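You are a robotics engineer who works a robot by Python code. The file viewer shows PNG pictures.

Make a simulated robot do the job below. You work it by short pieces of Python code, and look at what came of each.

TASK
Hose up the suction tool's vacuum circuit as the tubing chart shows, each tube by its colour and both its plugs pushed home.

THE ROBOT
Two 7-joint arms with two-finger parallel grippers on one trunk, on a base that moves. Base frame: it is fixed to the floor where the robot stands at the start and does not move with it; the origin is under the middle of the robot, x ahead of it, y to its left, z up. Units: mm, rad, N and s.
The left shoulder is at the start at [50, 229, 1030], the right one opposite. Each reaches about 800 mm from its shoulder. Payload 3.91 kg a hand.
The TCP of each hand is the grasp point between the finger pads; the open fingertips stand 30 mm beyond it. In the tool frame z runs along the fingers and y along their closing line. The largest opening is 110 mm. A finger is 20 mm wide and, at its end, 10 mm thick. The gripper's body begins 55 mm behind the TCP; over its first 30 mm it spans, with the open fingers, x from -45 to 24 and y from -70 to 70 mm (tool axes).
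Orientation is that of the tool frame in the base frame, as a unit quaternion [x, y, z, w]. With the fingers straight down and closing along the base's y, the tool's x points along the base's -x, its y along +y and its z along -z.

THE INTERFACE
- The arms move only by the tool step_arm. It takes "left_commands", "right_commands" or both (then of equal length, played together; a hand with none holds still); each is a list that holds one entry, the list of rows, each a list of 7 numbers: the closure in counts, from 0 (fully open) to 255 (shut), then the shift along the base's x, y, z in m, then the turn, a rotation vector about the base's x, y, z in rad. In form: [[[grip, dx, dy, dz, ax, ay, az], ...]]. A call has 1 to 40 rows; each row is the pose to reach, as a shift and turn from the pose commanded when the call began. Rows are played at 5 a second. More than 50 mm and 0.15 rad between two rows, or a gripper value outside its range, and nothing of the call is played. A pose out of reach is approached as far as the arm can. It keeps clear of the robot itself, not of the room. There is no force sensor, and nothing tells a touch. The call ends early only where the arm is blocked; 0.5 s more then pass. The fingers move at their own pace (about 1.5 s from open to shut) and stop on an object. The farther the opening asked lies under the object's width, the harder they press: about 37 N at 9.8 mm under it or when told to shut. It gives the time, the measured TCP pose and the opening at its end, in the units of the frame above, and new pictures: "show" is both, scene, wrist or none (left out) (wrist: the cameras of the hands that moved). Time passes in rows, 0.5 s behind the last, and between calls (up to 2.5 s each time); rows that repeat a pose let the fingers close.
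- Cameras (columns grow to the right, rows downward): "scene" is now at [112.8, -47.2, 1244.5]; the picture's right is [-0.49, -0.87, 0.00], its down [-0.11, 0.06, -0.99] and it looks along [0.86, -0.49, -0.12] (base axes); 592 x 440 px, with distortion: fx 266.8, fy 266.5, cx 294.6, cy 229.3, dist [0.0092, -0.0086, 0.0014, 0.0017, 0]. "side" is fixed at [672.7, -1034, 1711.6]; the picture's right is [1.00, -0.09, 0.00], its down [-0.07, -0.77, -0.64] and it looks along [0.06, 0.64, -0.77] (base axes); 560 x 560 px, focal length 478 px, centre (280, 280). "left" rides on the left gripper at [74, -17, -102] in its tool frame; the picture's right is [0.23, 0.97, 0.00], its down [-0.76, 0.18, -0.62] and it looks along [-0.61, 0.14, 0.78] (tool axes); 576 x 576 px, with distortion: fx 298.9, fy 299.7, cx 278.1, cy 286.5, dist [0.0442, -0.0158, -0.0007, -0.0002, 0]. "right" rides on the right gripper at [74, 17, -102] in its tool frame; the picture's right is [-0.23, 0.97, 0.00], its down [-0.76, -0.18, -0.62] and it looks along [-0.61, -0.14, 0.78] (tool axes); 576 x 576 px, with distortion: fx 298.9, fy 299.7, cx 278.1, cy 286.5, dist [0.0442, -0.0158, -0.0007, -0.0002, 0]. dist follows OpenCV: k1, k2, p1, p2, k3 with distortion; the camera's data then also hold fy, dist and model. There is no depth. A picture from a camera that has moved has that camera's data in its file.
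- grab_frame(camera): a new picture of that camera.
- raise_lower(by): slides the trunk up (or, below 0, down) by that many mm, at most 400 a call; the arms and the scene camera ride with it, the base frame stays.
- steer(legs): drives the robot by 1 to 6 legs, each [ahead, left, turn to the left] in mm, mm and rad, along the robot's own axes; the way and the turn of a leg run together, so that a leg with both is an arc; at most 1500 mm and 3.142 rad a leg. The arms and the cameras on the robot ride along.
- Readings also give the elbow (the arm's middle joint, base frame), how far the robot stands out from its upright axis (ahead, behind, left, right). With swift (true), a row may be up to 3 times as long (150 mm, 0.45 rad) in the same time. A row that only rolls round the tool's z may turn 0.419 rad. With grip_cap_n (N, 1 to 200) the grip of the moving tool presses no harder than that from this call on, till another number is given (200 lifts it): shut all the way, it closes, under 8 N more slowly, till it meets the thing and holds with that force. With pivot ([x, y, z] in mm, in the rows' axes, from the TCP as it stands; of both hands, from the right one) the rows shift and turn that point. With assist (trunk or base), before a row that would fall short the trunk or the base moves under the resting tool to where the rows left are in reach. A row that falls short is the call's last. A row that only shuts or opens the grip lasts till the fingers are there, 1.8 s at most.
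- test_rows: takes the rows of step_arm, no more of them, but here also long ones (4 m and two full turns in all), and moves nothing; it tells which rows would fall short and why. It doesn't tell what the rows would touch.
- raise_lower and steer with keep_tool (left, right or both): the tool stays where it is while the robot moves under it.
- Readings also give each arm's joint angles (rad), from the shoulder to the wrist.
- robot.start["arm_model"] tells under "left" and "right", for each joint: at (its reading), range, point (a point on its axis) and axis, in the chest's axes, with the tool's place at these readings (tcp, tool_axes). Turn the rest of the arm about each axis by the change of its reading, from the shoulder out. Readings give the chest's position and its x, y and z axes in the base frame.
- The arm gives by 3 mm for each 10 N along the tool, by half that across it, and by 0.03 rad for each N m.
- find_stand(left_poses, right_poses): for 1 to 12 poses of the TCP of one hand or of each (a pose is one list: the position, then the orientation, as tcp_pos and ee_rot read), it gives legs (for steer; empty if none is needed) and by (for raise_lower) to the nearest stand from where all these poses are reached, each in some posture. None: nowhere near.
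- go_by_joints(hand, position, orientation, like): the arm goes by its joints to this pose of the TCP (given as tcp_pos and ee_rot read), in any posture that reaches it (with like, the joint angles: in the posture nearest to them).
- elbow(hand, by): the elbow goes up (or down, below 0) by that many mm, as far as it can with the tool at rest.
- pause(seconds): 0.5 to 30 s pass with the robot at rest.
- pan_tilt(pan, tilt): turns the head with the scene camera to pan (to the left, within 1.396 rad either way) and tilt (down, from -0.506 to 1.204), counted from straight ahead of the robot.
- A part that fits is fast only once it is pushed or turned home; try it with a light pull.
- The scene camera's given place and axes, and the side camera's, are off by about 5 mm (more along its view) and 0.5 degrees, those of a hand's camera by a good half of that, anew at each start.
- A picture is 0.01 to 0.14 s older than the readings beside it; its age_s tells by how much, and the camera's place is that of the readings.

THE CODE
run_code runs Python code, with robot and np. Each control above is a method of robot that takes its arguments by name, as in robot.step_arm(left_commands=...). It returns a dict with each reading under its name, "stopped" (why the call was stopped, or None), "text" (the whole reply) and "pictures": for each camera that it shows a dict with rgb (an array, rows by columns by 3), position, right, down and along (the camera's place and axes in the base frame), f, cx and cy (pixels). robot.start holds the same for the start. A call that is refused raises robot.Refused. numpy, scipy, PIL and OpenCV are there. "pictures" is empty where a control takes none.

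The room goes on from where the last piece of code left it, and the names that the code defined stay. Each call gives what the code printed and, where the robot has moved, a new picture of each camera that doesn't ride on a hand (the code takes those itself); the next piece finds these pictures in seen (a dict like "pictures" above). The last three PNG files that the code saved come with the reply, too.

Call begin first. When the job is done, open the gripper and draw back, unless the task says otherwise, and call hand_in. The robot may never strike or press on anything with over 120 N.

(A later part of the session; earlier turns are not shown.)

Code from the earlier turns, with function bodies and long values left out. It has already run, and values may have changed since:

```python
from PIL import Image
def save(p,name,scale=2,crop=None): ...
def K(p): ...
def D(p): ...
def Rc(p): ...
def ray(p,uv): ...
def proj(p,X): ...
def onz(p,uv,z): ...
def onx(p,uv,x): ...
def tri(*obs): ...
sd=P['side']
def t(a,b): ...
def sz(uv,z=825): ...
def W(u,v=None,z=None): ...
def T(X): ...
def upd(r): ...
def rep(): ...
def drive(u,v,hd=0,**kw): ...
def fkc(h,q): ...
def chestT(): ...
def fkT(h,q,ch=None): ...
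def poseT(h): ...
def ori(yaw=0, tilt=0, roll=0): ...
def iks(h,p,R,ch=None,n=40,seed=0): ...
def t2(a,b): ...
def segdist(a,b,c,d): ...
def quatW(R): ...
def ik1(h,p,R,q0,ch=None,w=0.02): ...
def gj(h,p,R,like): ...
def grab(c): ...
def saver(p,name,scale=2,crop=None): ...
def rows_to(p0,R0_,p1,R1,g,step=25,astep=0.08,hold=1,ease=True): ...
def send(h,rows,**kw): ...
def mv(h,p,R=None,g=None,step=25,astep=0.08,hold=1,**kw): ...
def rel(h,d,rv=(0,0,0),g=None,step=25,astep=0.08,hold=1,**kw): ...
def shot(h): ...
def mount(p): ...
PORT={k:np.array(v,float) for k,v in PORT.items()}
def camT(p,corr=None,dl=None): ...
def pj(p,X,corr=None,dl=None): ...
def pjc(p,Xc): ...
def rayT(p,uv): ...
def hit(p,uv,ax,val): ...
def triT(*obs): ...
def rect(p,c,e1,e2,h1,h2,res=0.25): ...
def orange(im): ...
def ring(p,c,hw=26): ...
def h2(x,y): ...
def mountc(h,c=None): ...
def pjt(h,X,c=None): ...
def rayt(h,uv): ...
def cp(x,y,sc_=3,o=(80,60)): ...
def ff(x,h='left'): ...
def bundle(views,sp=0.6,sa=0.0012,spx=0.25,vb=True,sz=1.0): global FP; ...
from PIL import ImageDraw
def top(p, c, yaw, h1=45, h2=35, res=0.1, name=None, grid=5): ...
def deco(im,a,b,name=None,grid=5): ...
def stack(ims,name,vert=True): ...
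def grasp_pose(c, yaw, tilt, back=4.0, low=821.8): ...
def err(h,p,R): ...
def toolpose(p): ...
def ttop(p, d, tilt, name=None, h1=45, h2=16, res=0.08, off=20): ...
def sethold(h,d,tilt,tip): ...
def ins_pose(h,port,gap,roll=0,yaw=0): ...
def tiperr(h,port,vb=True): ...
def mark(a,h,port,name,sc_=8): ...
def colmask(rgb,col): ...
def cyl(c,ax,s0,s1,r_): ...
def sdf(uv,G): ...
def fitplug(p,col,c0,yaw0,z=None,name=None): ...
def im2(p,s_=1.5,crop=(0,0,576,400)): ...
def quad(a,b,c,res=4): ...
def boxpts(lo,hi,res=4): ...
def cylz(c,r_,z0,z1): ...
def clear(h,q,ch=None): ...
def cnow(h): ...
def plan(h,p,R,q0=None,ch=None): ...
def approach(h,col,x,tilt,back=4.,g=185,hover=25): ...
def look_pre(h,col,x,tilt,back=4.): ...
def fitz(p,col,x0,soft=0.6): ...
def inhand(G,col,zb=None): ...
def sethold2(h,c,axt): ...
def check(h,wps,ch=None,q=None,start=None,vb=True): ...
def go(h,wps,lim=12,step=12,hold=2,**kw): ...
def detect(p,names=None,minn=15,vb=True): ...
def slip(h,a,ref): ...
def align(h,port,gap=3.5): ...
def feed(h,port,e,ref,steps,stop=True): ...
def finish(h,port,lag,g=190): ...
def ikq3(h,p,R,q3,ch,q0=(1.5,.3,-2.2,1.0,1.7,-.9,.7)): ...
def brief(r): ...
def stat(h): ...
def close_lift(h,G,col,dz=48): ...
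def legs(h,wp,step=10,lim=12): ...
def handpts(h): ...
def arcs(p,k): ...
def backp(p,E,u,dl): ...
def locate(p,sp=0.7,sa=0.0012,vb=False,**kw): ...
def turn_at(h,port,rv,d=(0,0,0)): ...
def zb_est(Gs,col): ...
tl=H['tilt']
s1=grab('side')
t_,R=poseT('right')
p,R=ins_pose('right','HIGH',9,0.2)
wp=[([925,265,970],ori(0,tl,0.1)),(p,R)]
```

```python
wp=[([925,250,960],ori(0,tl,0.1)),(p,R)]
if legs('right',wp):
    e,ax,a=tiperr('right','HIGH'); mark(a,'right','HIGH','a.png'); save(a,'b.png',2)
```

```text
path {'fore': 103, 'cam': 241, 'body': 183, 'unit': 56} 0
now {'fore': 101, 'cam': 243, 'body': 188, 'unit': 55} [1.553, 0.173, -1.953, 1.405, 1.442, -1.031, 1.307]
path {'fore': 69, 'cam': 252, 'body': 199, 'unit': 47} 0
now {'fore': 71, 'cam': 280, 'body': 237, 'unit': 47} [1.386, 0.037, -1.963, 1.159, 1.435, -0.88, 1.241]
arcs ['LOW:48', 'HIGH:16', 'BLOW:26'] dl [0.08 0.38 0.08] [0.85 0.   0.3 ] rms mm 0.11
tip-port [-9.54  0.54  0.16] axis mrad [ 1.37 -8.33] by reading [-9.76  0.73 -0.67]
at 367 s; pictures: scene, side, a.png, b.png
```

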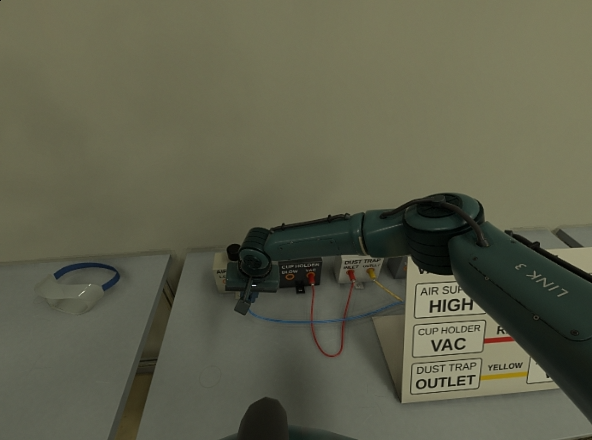

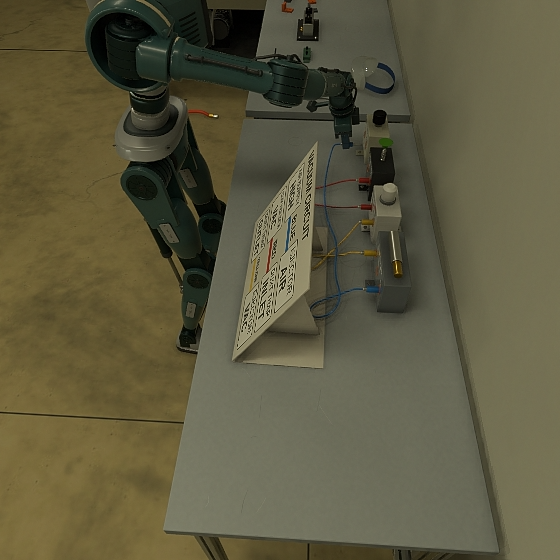

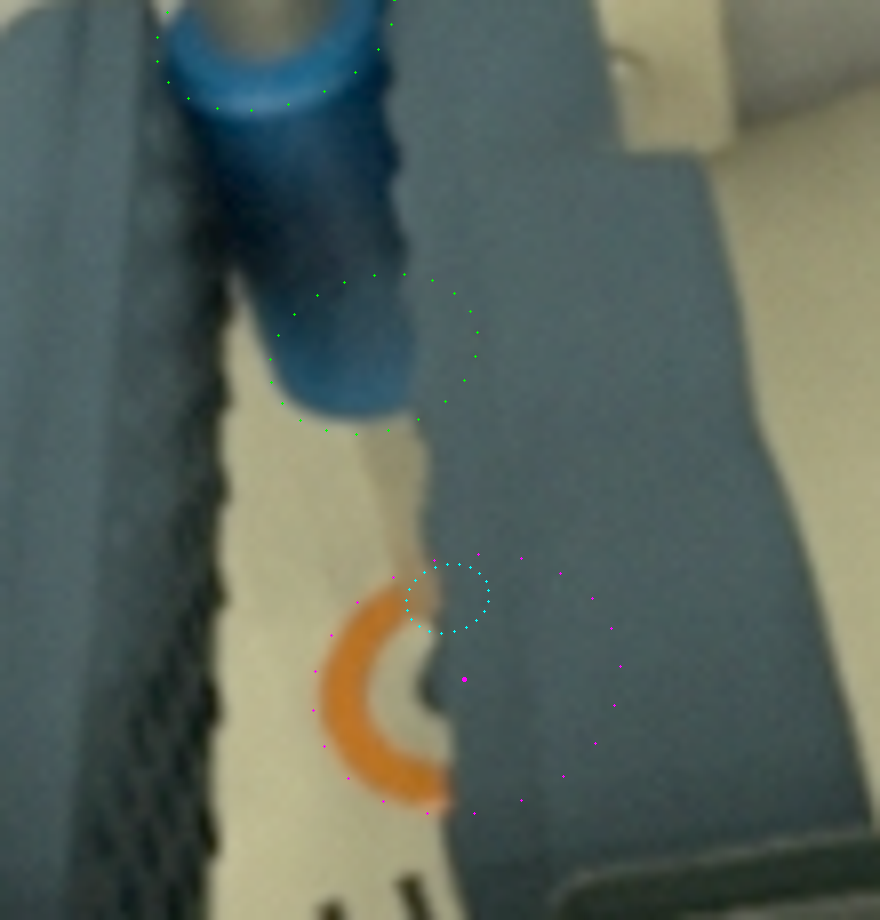

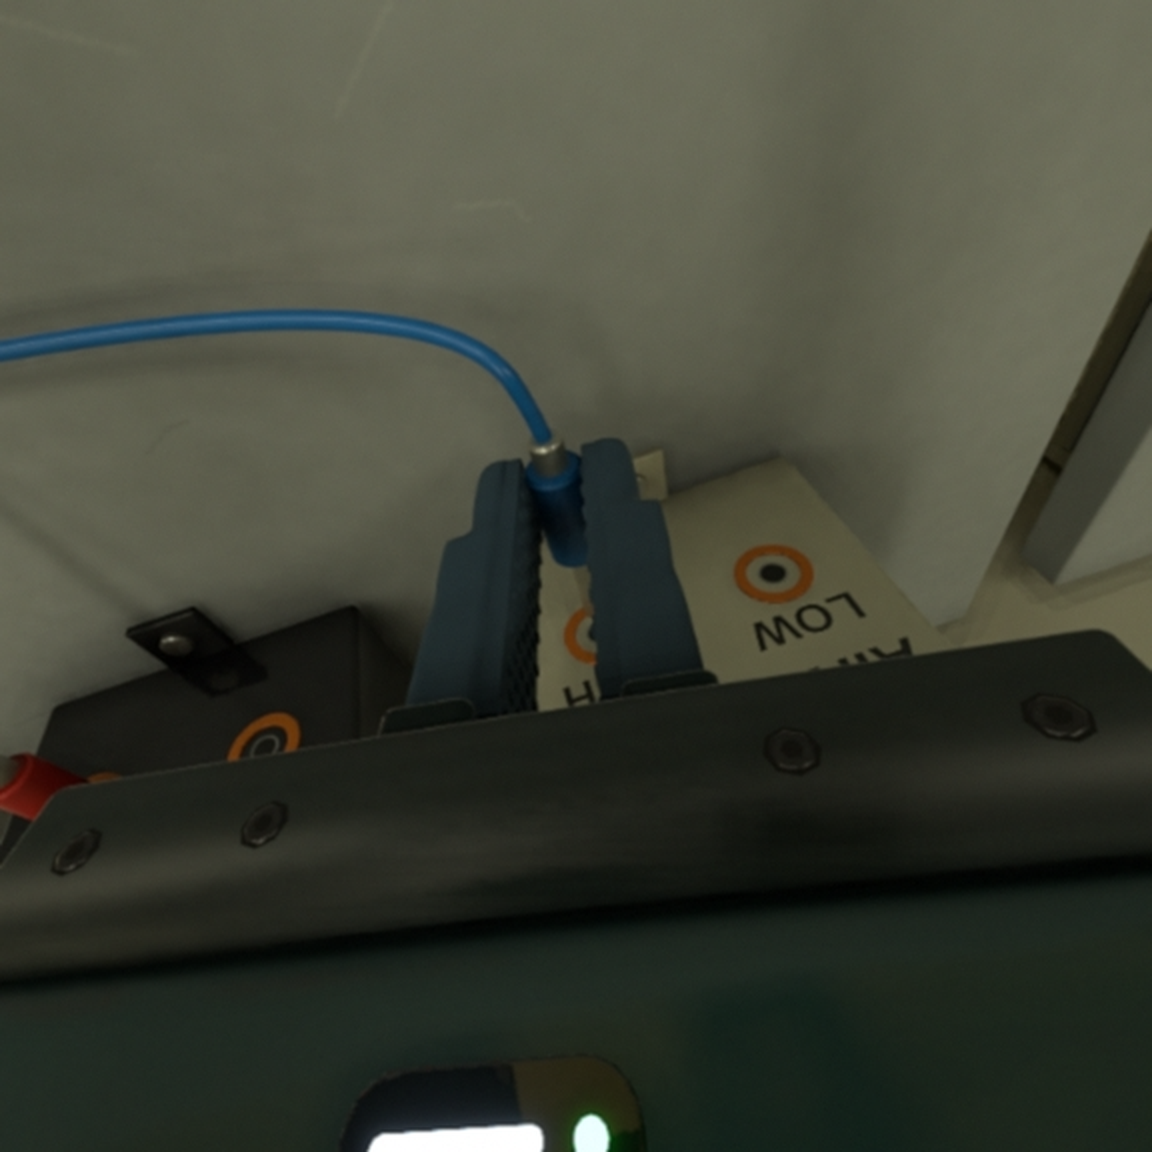

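```python
turn_at('right','HIGH',[0,-0.011,0],[3,0,0])
e,ref=align('right','HIGH'); cmd0=e[0]
e,a=feed('right','HIGH',e,ref,[7,4])
```

```text
align [-5.83 -0.15  0.41] ['LOW:48', 'HIGH:16', 'BLOW:30']
align [-4.75 -0.34 -0.91] ['LOW:48', 'HIGH:16', 'BLOW:28']
align [-3.7  -0.59  0.07] ['LOW:48', 'HIGH:15', 'BLOW:32']
align [-2.77  0.47 -0.04] ['LOW:48', 'HIGH:17', 'BLOW:32']
align [-3.53  0.41  0.93] ['LOW:48', 'HIGH:17', 'BLOW:34', 'CVAC:8']
cmd 7 tip [3.38 0.18 0.26] moved 6.91 axis [1.01 2.6 ] slip px [0. 0.] ['LOW:48', 'HIGH:17', 'BLOW:43'] {'fore': 70, 'cam': 282, 'body': 242, 'unit': 35}
cmd 4 tip [ 7.58 -0.15  0.27] moved 4.2 axis [3.46 4.62] slip px [0. 0.] ['LOW:48', 'HIGH:17', 'BLOW:48'] {'fore': 69, 'cam': 281, 'body': 242, 'unit': 30}
at 376 s; pictures: scene, side, a.png
```

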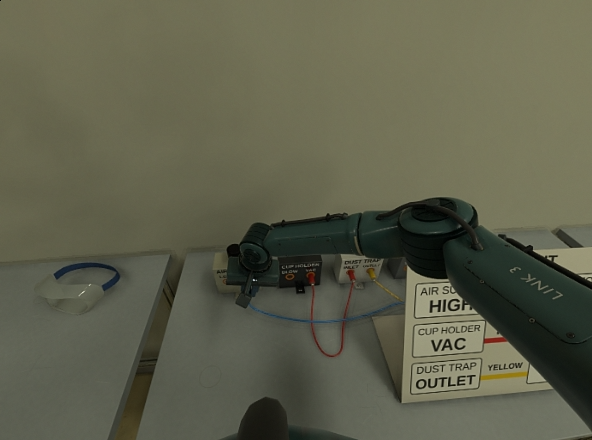

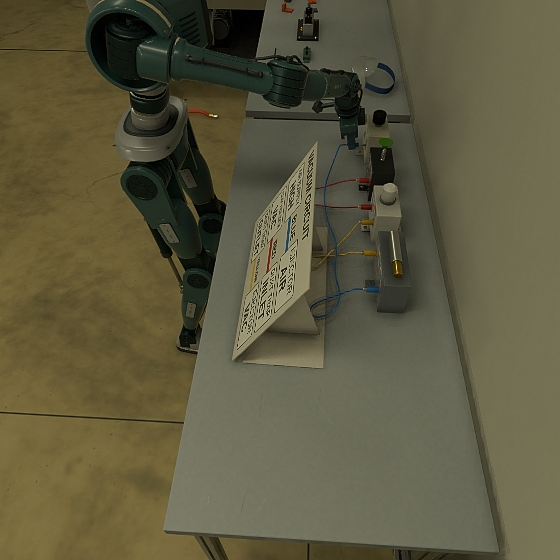

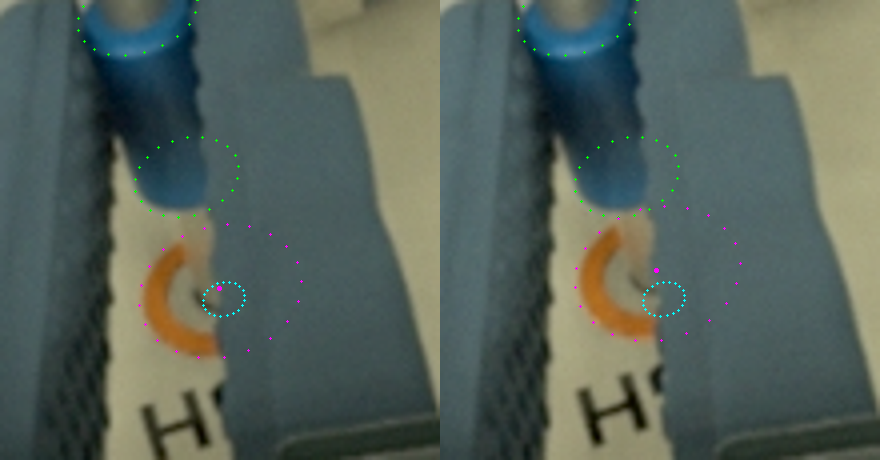

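```python
e,a=feed('right','HIGH',e,ref,[7,7,6,4,2,2,2,2])
```

```text
cmd 7 tip [14.45 -0.04  0.25] moved 6.87 axis [2.34 9.02] slip px [0. 0.] ['LOW:48', 'HIGH:16', 'BLOW:48', 'CVAC:12'] {'fore': 69, 'cam': 283, 'body': 244, 'unit': 23}
cmd 7 tip [18.25  0.   -0.15] moved 3.8 axis [3.2  3.28] slip px [ 0.  -0.2] ['LOW:48', 'HIGH:15', 'BLOW:48', 'CVAC:12'] {'fore': 69, 'cam': 283, 'body': 246, 'unit': 20}
cmd 6 tip [22.08  0.18 -0.67] moved 3.83 axis [ 5.08 -4.48] slip px [ 0.  -0.4] ['LOW:48', 'HIGH:14', 'BLOW:48'] {'fore': 69, 'cam': 285, 'body': 248, 'unit': 16}
cmd 4 tip [26.62  0.19 -0.59] moved 4.54 axis [ 4.37 -5.24] slip px [ 0.2 -0.6] ['LOW:48', 'BLOW:48'] {'fore': 69, 'cam': 285, 'body': 250, 'unit': 12}
cmd 2 tip [27.75  0.16 -0.5 ] moved 1.13 axis [ 6.33 -4.57] slip px [ 0.2 -0.6] ['LOW:48', 'BLOW:48'] {'fore': 69, 'cam': 285, 'body': 250, 'unit': 11}
cmd 2 tip [29.76  0.19 -0.58] moved 2.01 axis [ 4.76 -7.17] slip px [ 0.2 -0.6] ['LOW:48', 'BLOW:48'] {'fore': 70, 'cam': 286, 'body': 251, 'unit': 8}
cmd 2 tip [29.78  0.18 -0.62] moved 0.03 axis [ 4.7  -9.65] slip px [ 0.2 -0.6] ['LOW:48', 'BLOW:48'] {'fore': 70, 'cam': 285, 'body': 250, 'unit': 7}
at 384 s; pictures: scene, side, a.png
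```

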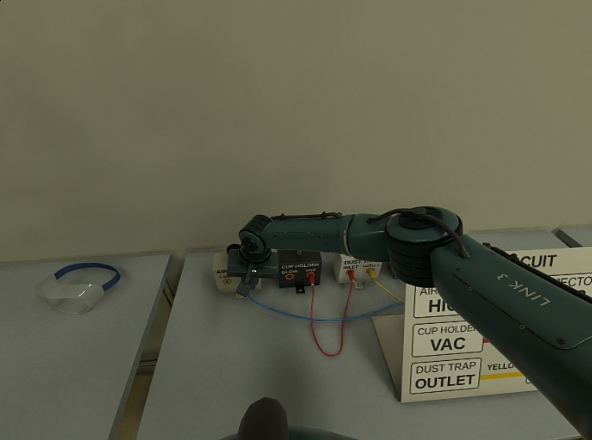

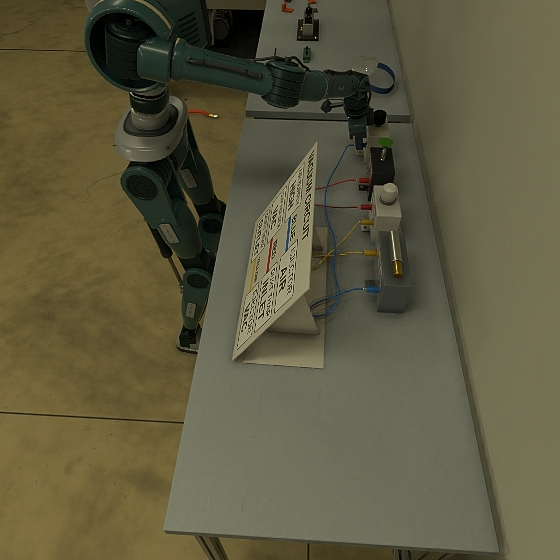

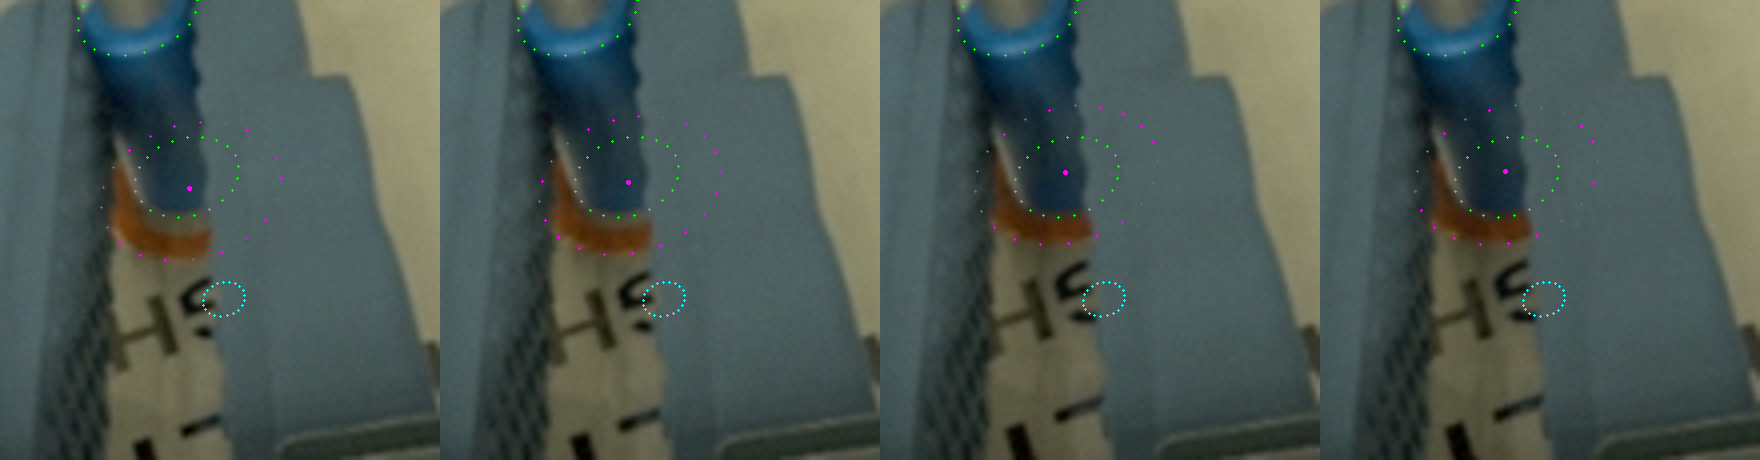

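```python
a=finish('right','HIGH',7.7); fin={'HIGH':a}
t_,R=poseT('right')
legs('right',[(t_-42*R[:,2]+[-5,0,0],R),([945,255,985],ori(0,0.1))])
v1=shot('right'); locate(v1,vb=True); save(v1,'b.png',2)
```

```text
push [29.85  0.27 -0.81]
pull [29.76  0.18 -0.53]
open [29.76  0.26 -1.48] 28.4
path {'fore': 70, 'cam': 271, 'body': 230, 'unit': 13} 0
now {'fore': 82, 'cam': 269, 'body': 228, 'unit': 21} [1.438, 0.063, -1.911, 1.136, 1.492, -0.935, 1.154]
path {'fore': 95, 'cam': 258, 'body': 206, 'unit': 28} 0
now {'fore': 117, 'cam': 258, 'body': 206, 'unit': 53} [1.555, 0.061, -1.892, 1.169, 1.588, -1.225, 1.122]
arcs ['LOW:43', 'HIGH:31', 'BLOW:19', 'CVAC:11', 'INLET:12'] dl [-1.21  0.85  0.4 ] [-1.17 -0.68 -0.3 ] rms mm 0.4
at 391 s; pictures: scene, side, a.png, b.png
```

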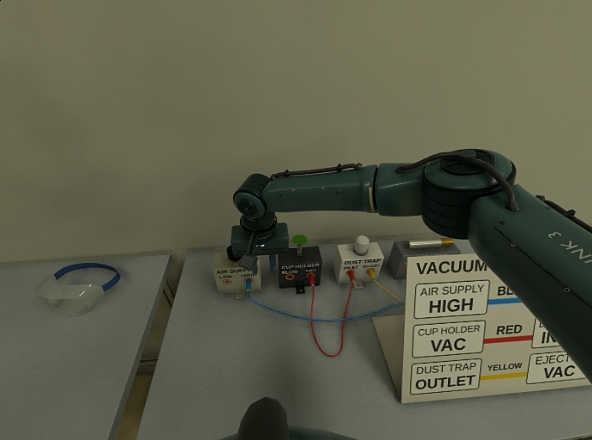

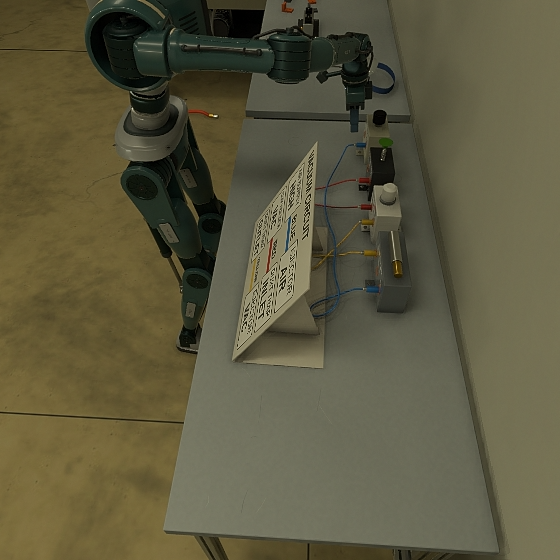

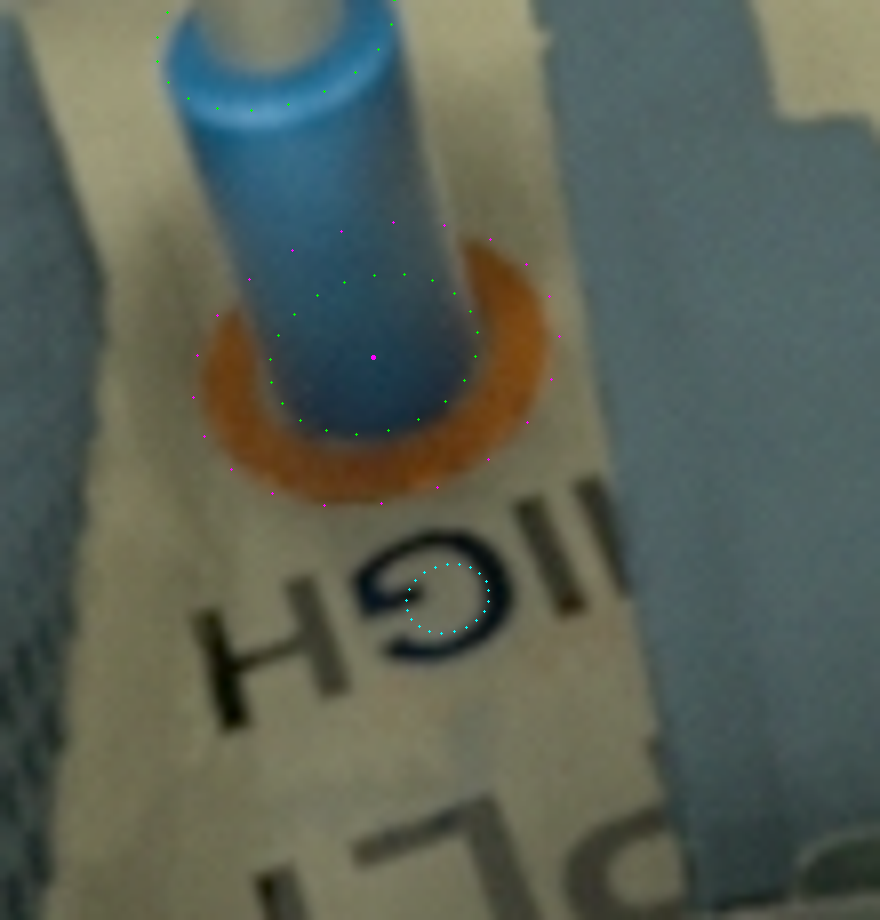

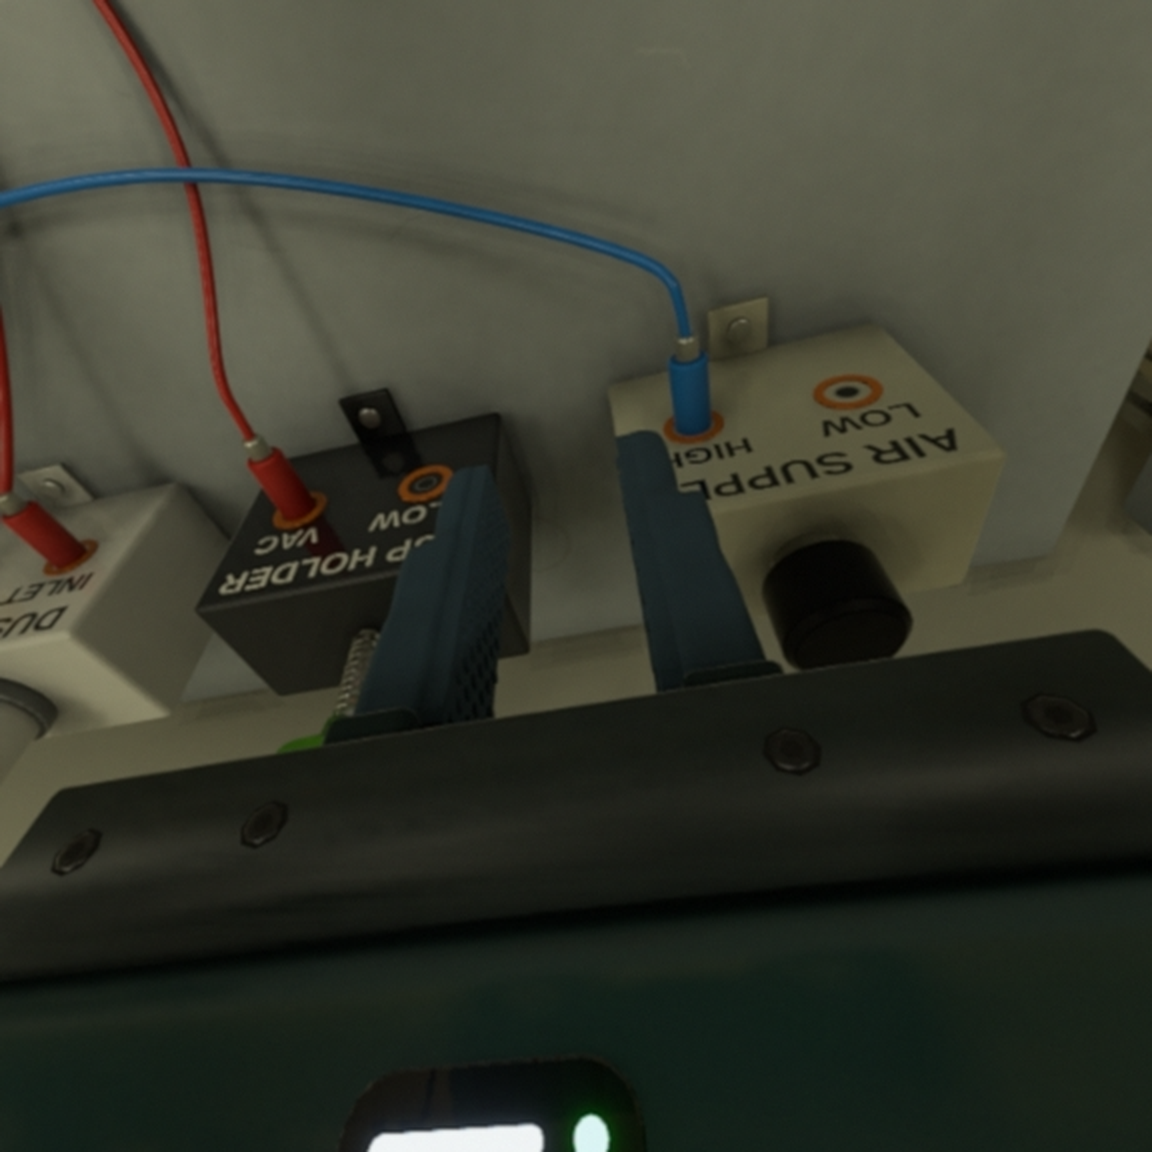

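```python
FV=[]
go('right',[([975,215,1050],ori(0,0.0))],step=15,hold=3,g=0); v=shot('right'); locate(v,vb=True); FV.append(v)
go('right',[([975,180,1140],ori(0,0.0))],step=15,hold=1)
r=drive(420,60)
go('right',[([985,-10,1055],ori(0,0.0))],step=15,hold=3); v=shot('right'); locate(v,vb=True); FV.append(v)
go('right',[([985,-200,1055],ori(0,0.0))],step=15,hold=3); v=shot('right'); locate(v,vb=True); FV.append(v)
ims=[]
for k,i in(('HIGH',0),('CVAC',0),('INLET',1),('OUTLET',1),('EVAC',2),('AIR',2)):
    im,a_,b_=rect(FV[i],PORT[k]-[20,0,0],[1,0,0],[0,-1,0],32,14,0.1); im=(255*np.clip(im/160.,0,1)**0.8).astype(np.uint8)
    I=deco(im,a_-20,b_); ImageDraw.Draw(I).text((40,255),k,fill=(255,255,255)); ims.append(I)
I=Image.new('RGB',(ims[0].width*2,ims[0].height*3))
for j,i in enumerate(ims): I.paste(i,((j%2)*i.width,(j//2)*i.height))
I.save('a.png'); saver(FV[2],'b.png',2.4,(0,0,576,330))
```

```text
path {'fore': 121, 'cam': 231, 'body': 188, 'unit': 48} 0
now {'fore': 144, 'cam': 229, 'body': 186, 'unit': 51} [1.634, 0.119, -1.824, 1.049, 1.747, -1.386, 0.902]
arcs ['LOW:10', 'HIGH:25', 'INLET:9', 'OUTLET:10'] dl [ 0.43 -0.78 -0.91] [ 0.15 -0.6  -0.64] rms mm 0.33
path {'fore': 153, 'cam': 228, 'body': 184, 'unit': 66} 0
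now {'fore': 193, 'cam': 236, 'body': 192, 'unit': 137} [1.803, 0.223, -1.775, 1.131, 1.838, -1.527, 0.874]
path {'fore': 139, 'cam': 75, 'body': 117, 'unit': 66} 0
now {'fore': 139, 'cam': 75, 'body': 117, 'unit': 66} [1.684, 0.232, -1.85, 1.129, 1.78, -1.388, 0.866]
arcs ['AIR:15'] dl [0.3  0.07 0.2 ] [-0.09 -0.46  0.16] rms mm 0.45
path {'fore': 137, 'cam': 75, 'body': 116, 'unit': 67} 0
now {'fore': 134, 'cam': 78, 'body': 121, 'unit': 78} [1.719, 0.66, -1.897, 1.274, 1.759, -1.384, 0.579]
arcs ['AIR:19'] dl [-0.05  0.38  0.03] [ 0.29 -0.08  0.09] rms mm 0.41
at 403 s; pictures: scene, side, a.png, b.png
```

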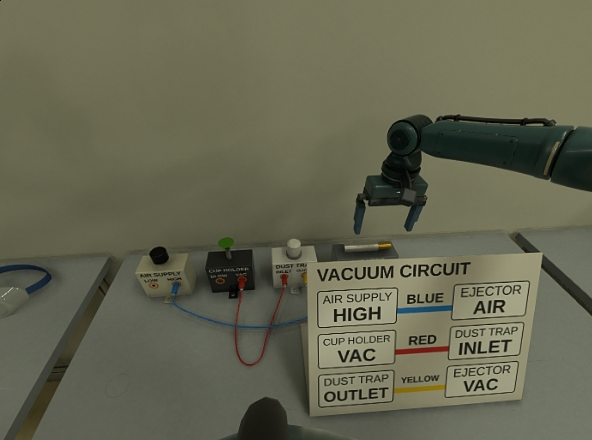

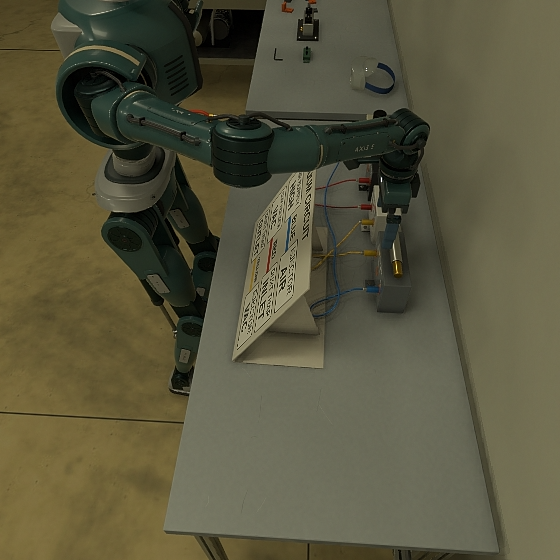

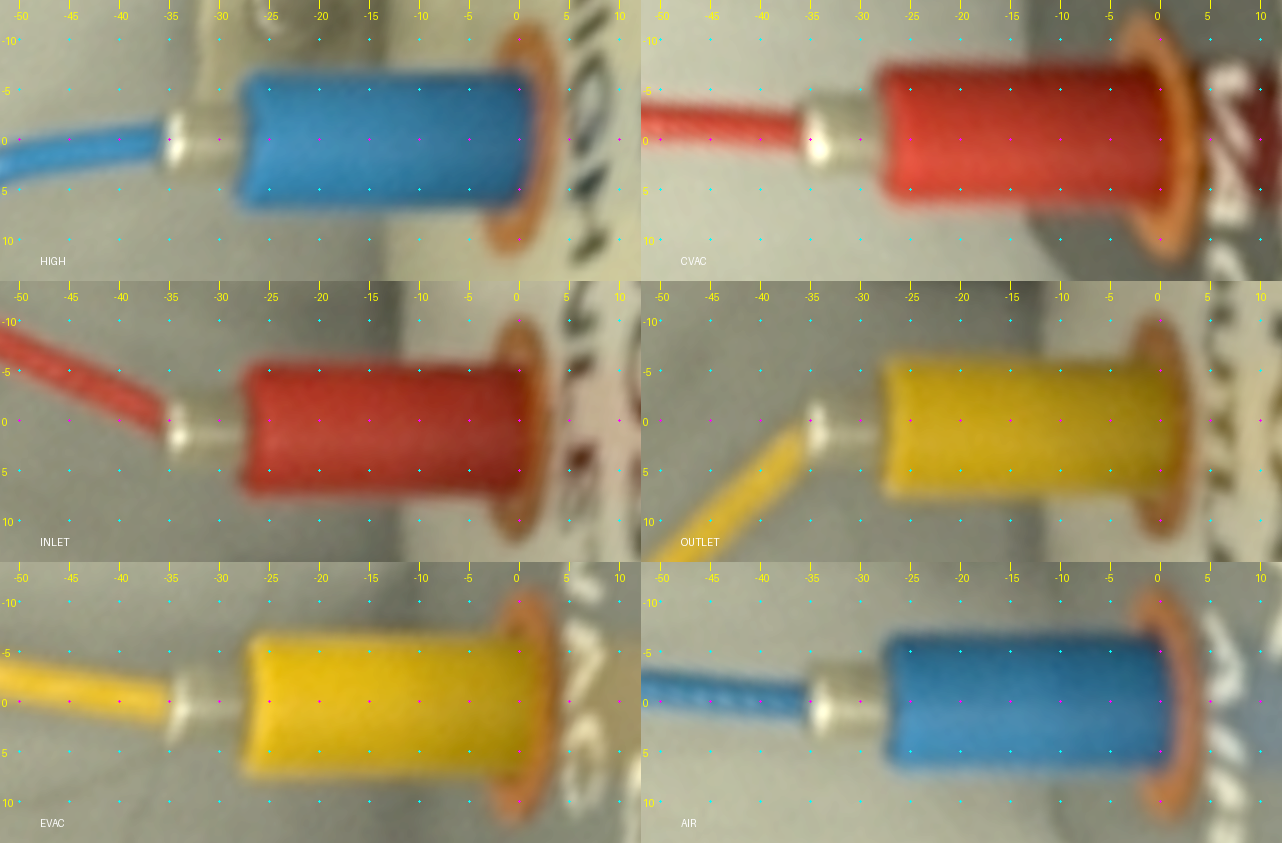

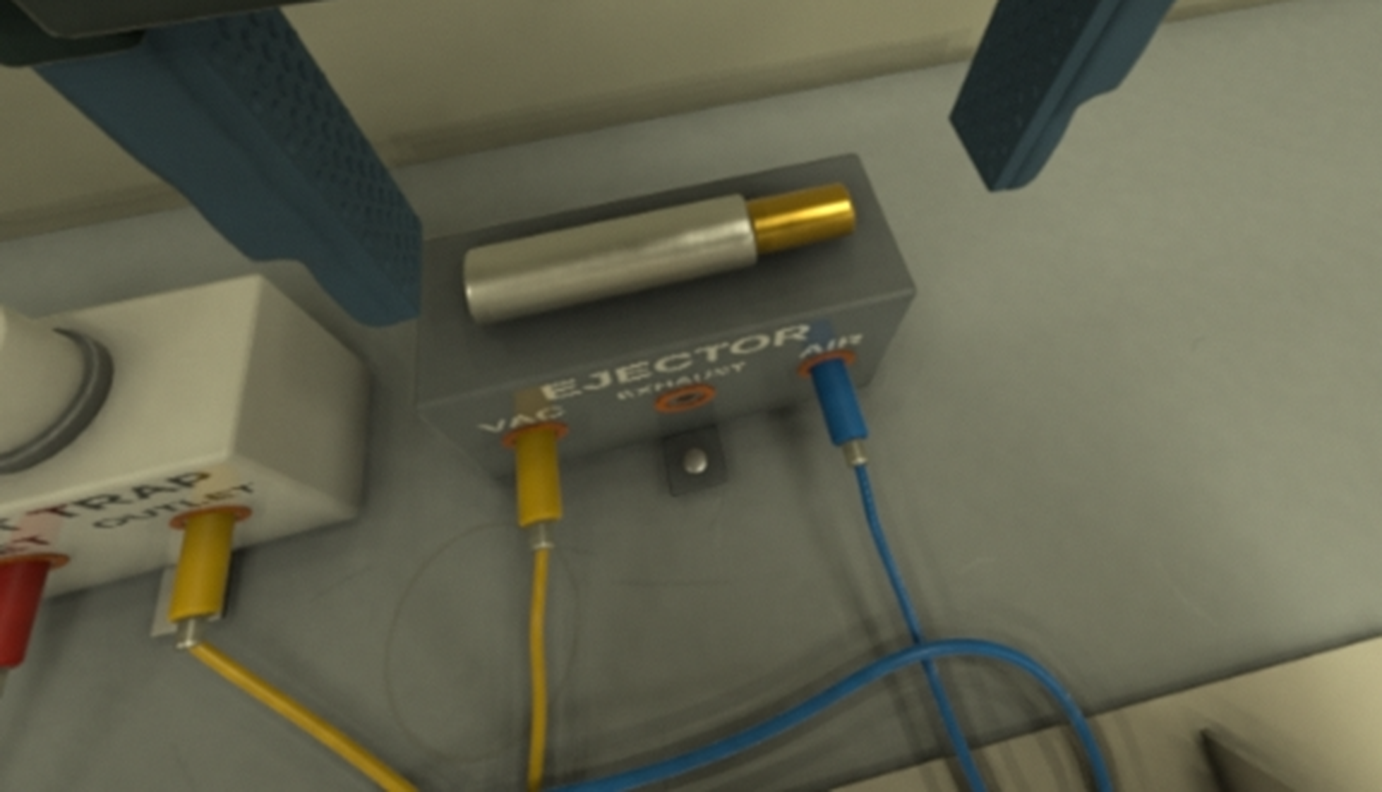

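```python
go('right',[([975,-200,1230],ori(0,0.1))],step=18,hold=1,g=0)
rel('left',[0,0,0],g=0,hold=3)
r=drive(180,60); upd(robot.pause(seconds=3)); rep()
r=upd(robot.pan_tilt(pan=0,tilt=0.65)); save(r['pictures']['scene'],'a.png',4,(140,170,520,370))
n=grab('side')
def cr(p): return Image.fromarray(np.asarray(p['rgb']).astype(np.uint8)).crop((210,0,470,400)).resize((650,1000),Image.LANCZOS)
stack([cr(sd),cr(n)],'b.png',False)
```

```text
path {'fore': 148, 'cam': 88, 'body': 122, 'unit': 97} 0
now {'fore': 240, 'cam': 223, 'body': 170, 'unit': 147} [2.0, 0.681, -1.782, 1.293, 1.815, -1.649, 0.597]
left T [ 561.01  404.35 1261.4 ] gap 109.8 q [2.028, 1.319, -1.463, 2.03, 1.754, -1.827, 0.738] elb [ 308.91  581.61 1311.1 ]
right T [ 732.74 -200.95 1233.1 ] gap 110.2 q [2.0, 0.681, -1.78, 1.292, 1.815, -1.649, 0.595] elb [ 460.66 -352.83 1368.2 ]
base [180.15  59.11] 0.001 chest [ 176.93   57.01 1267.5 ] out [594.0, 295.0, 588.0, 476.0] trunk [-487.0, 16.0] t 412.7
at 414 s; pictures: scene, side, a.png, b.png
```

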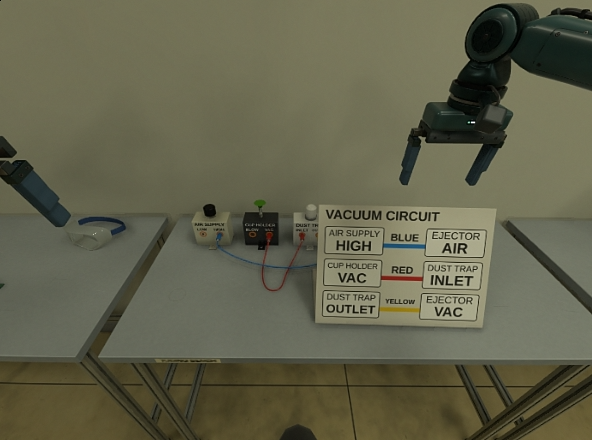

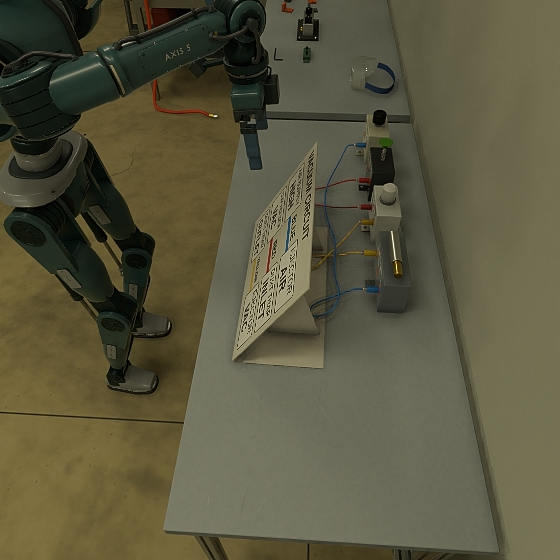

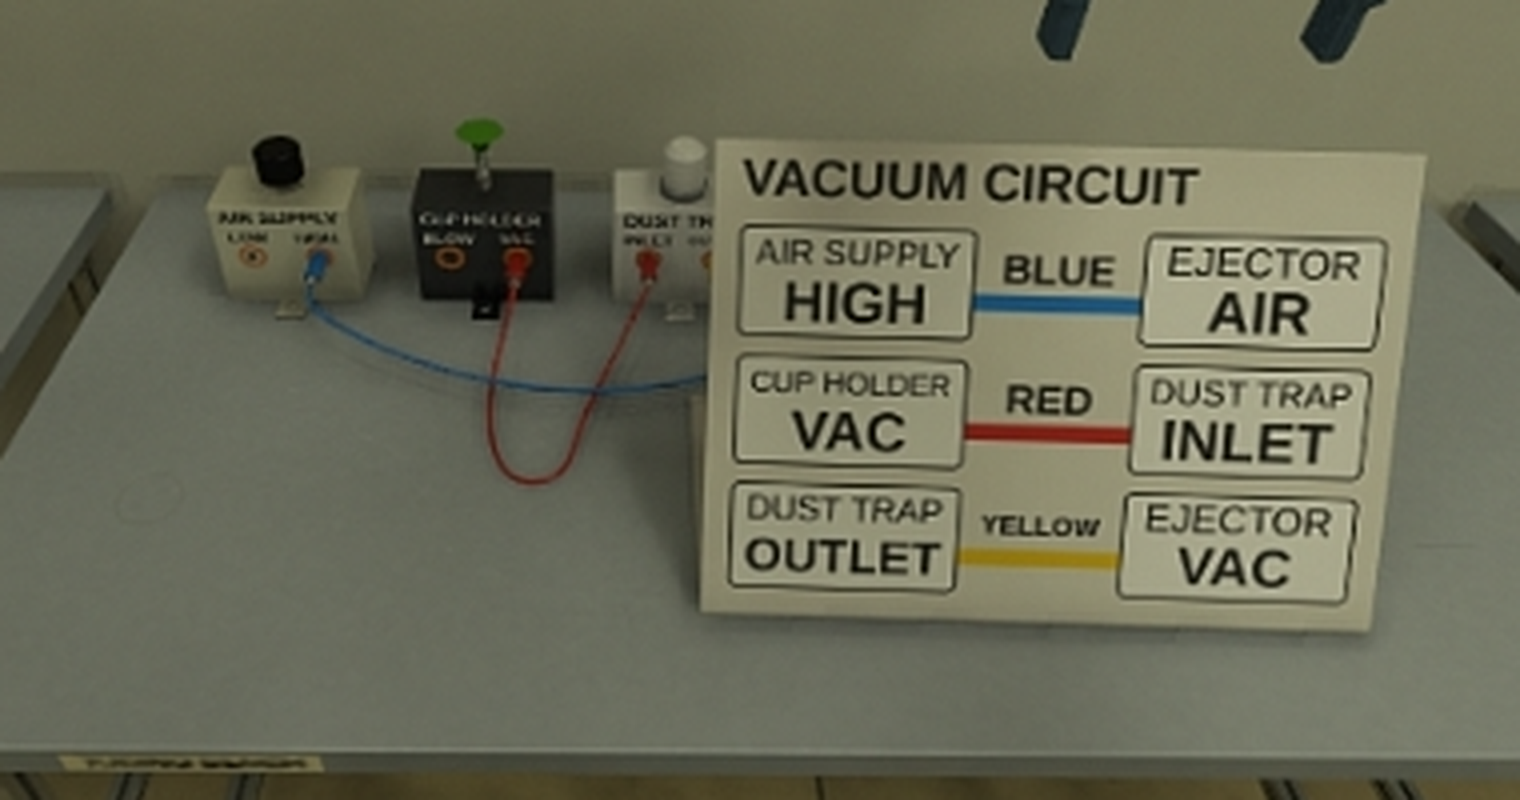

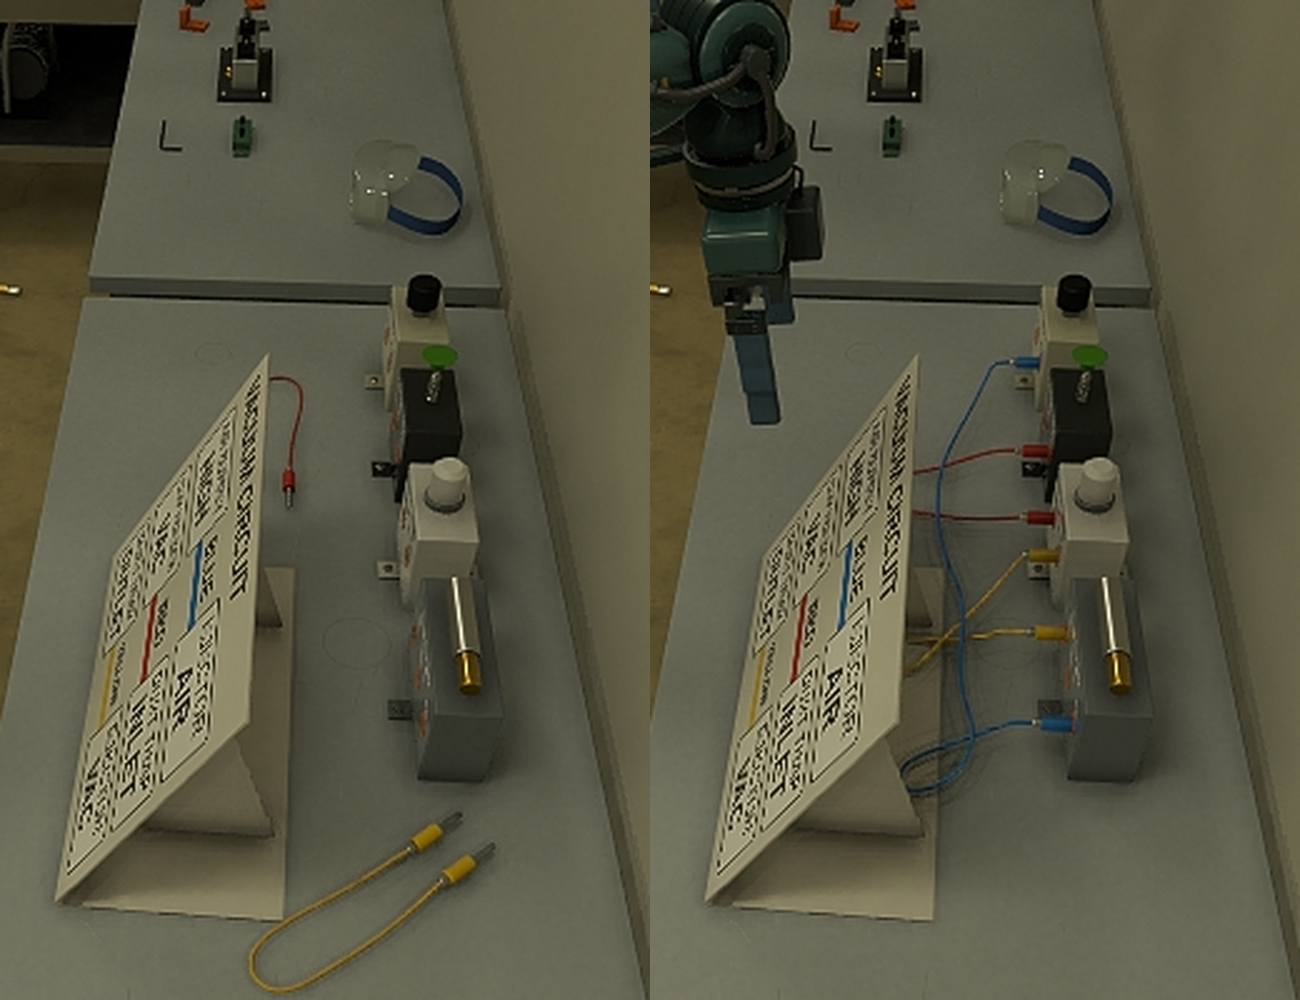

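Request:
hand_in()

```text
Handed in.
```

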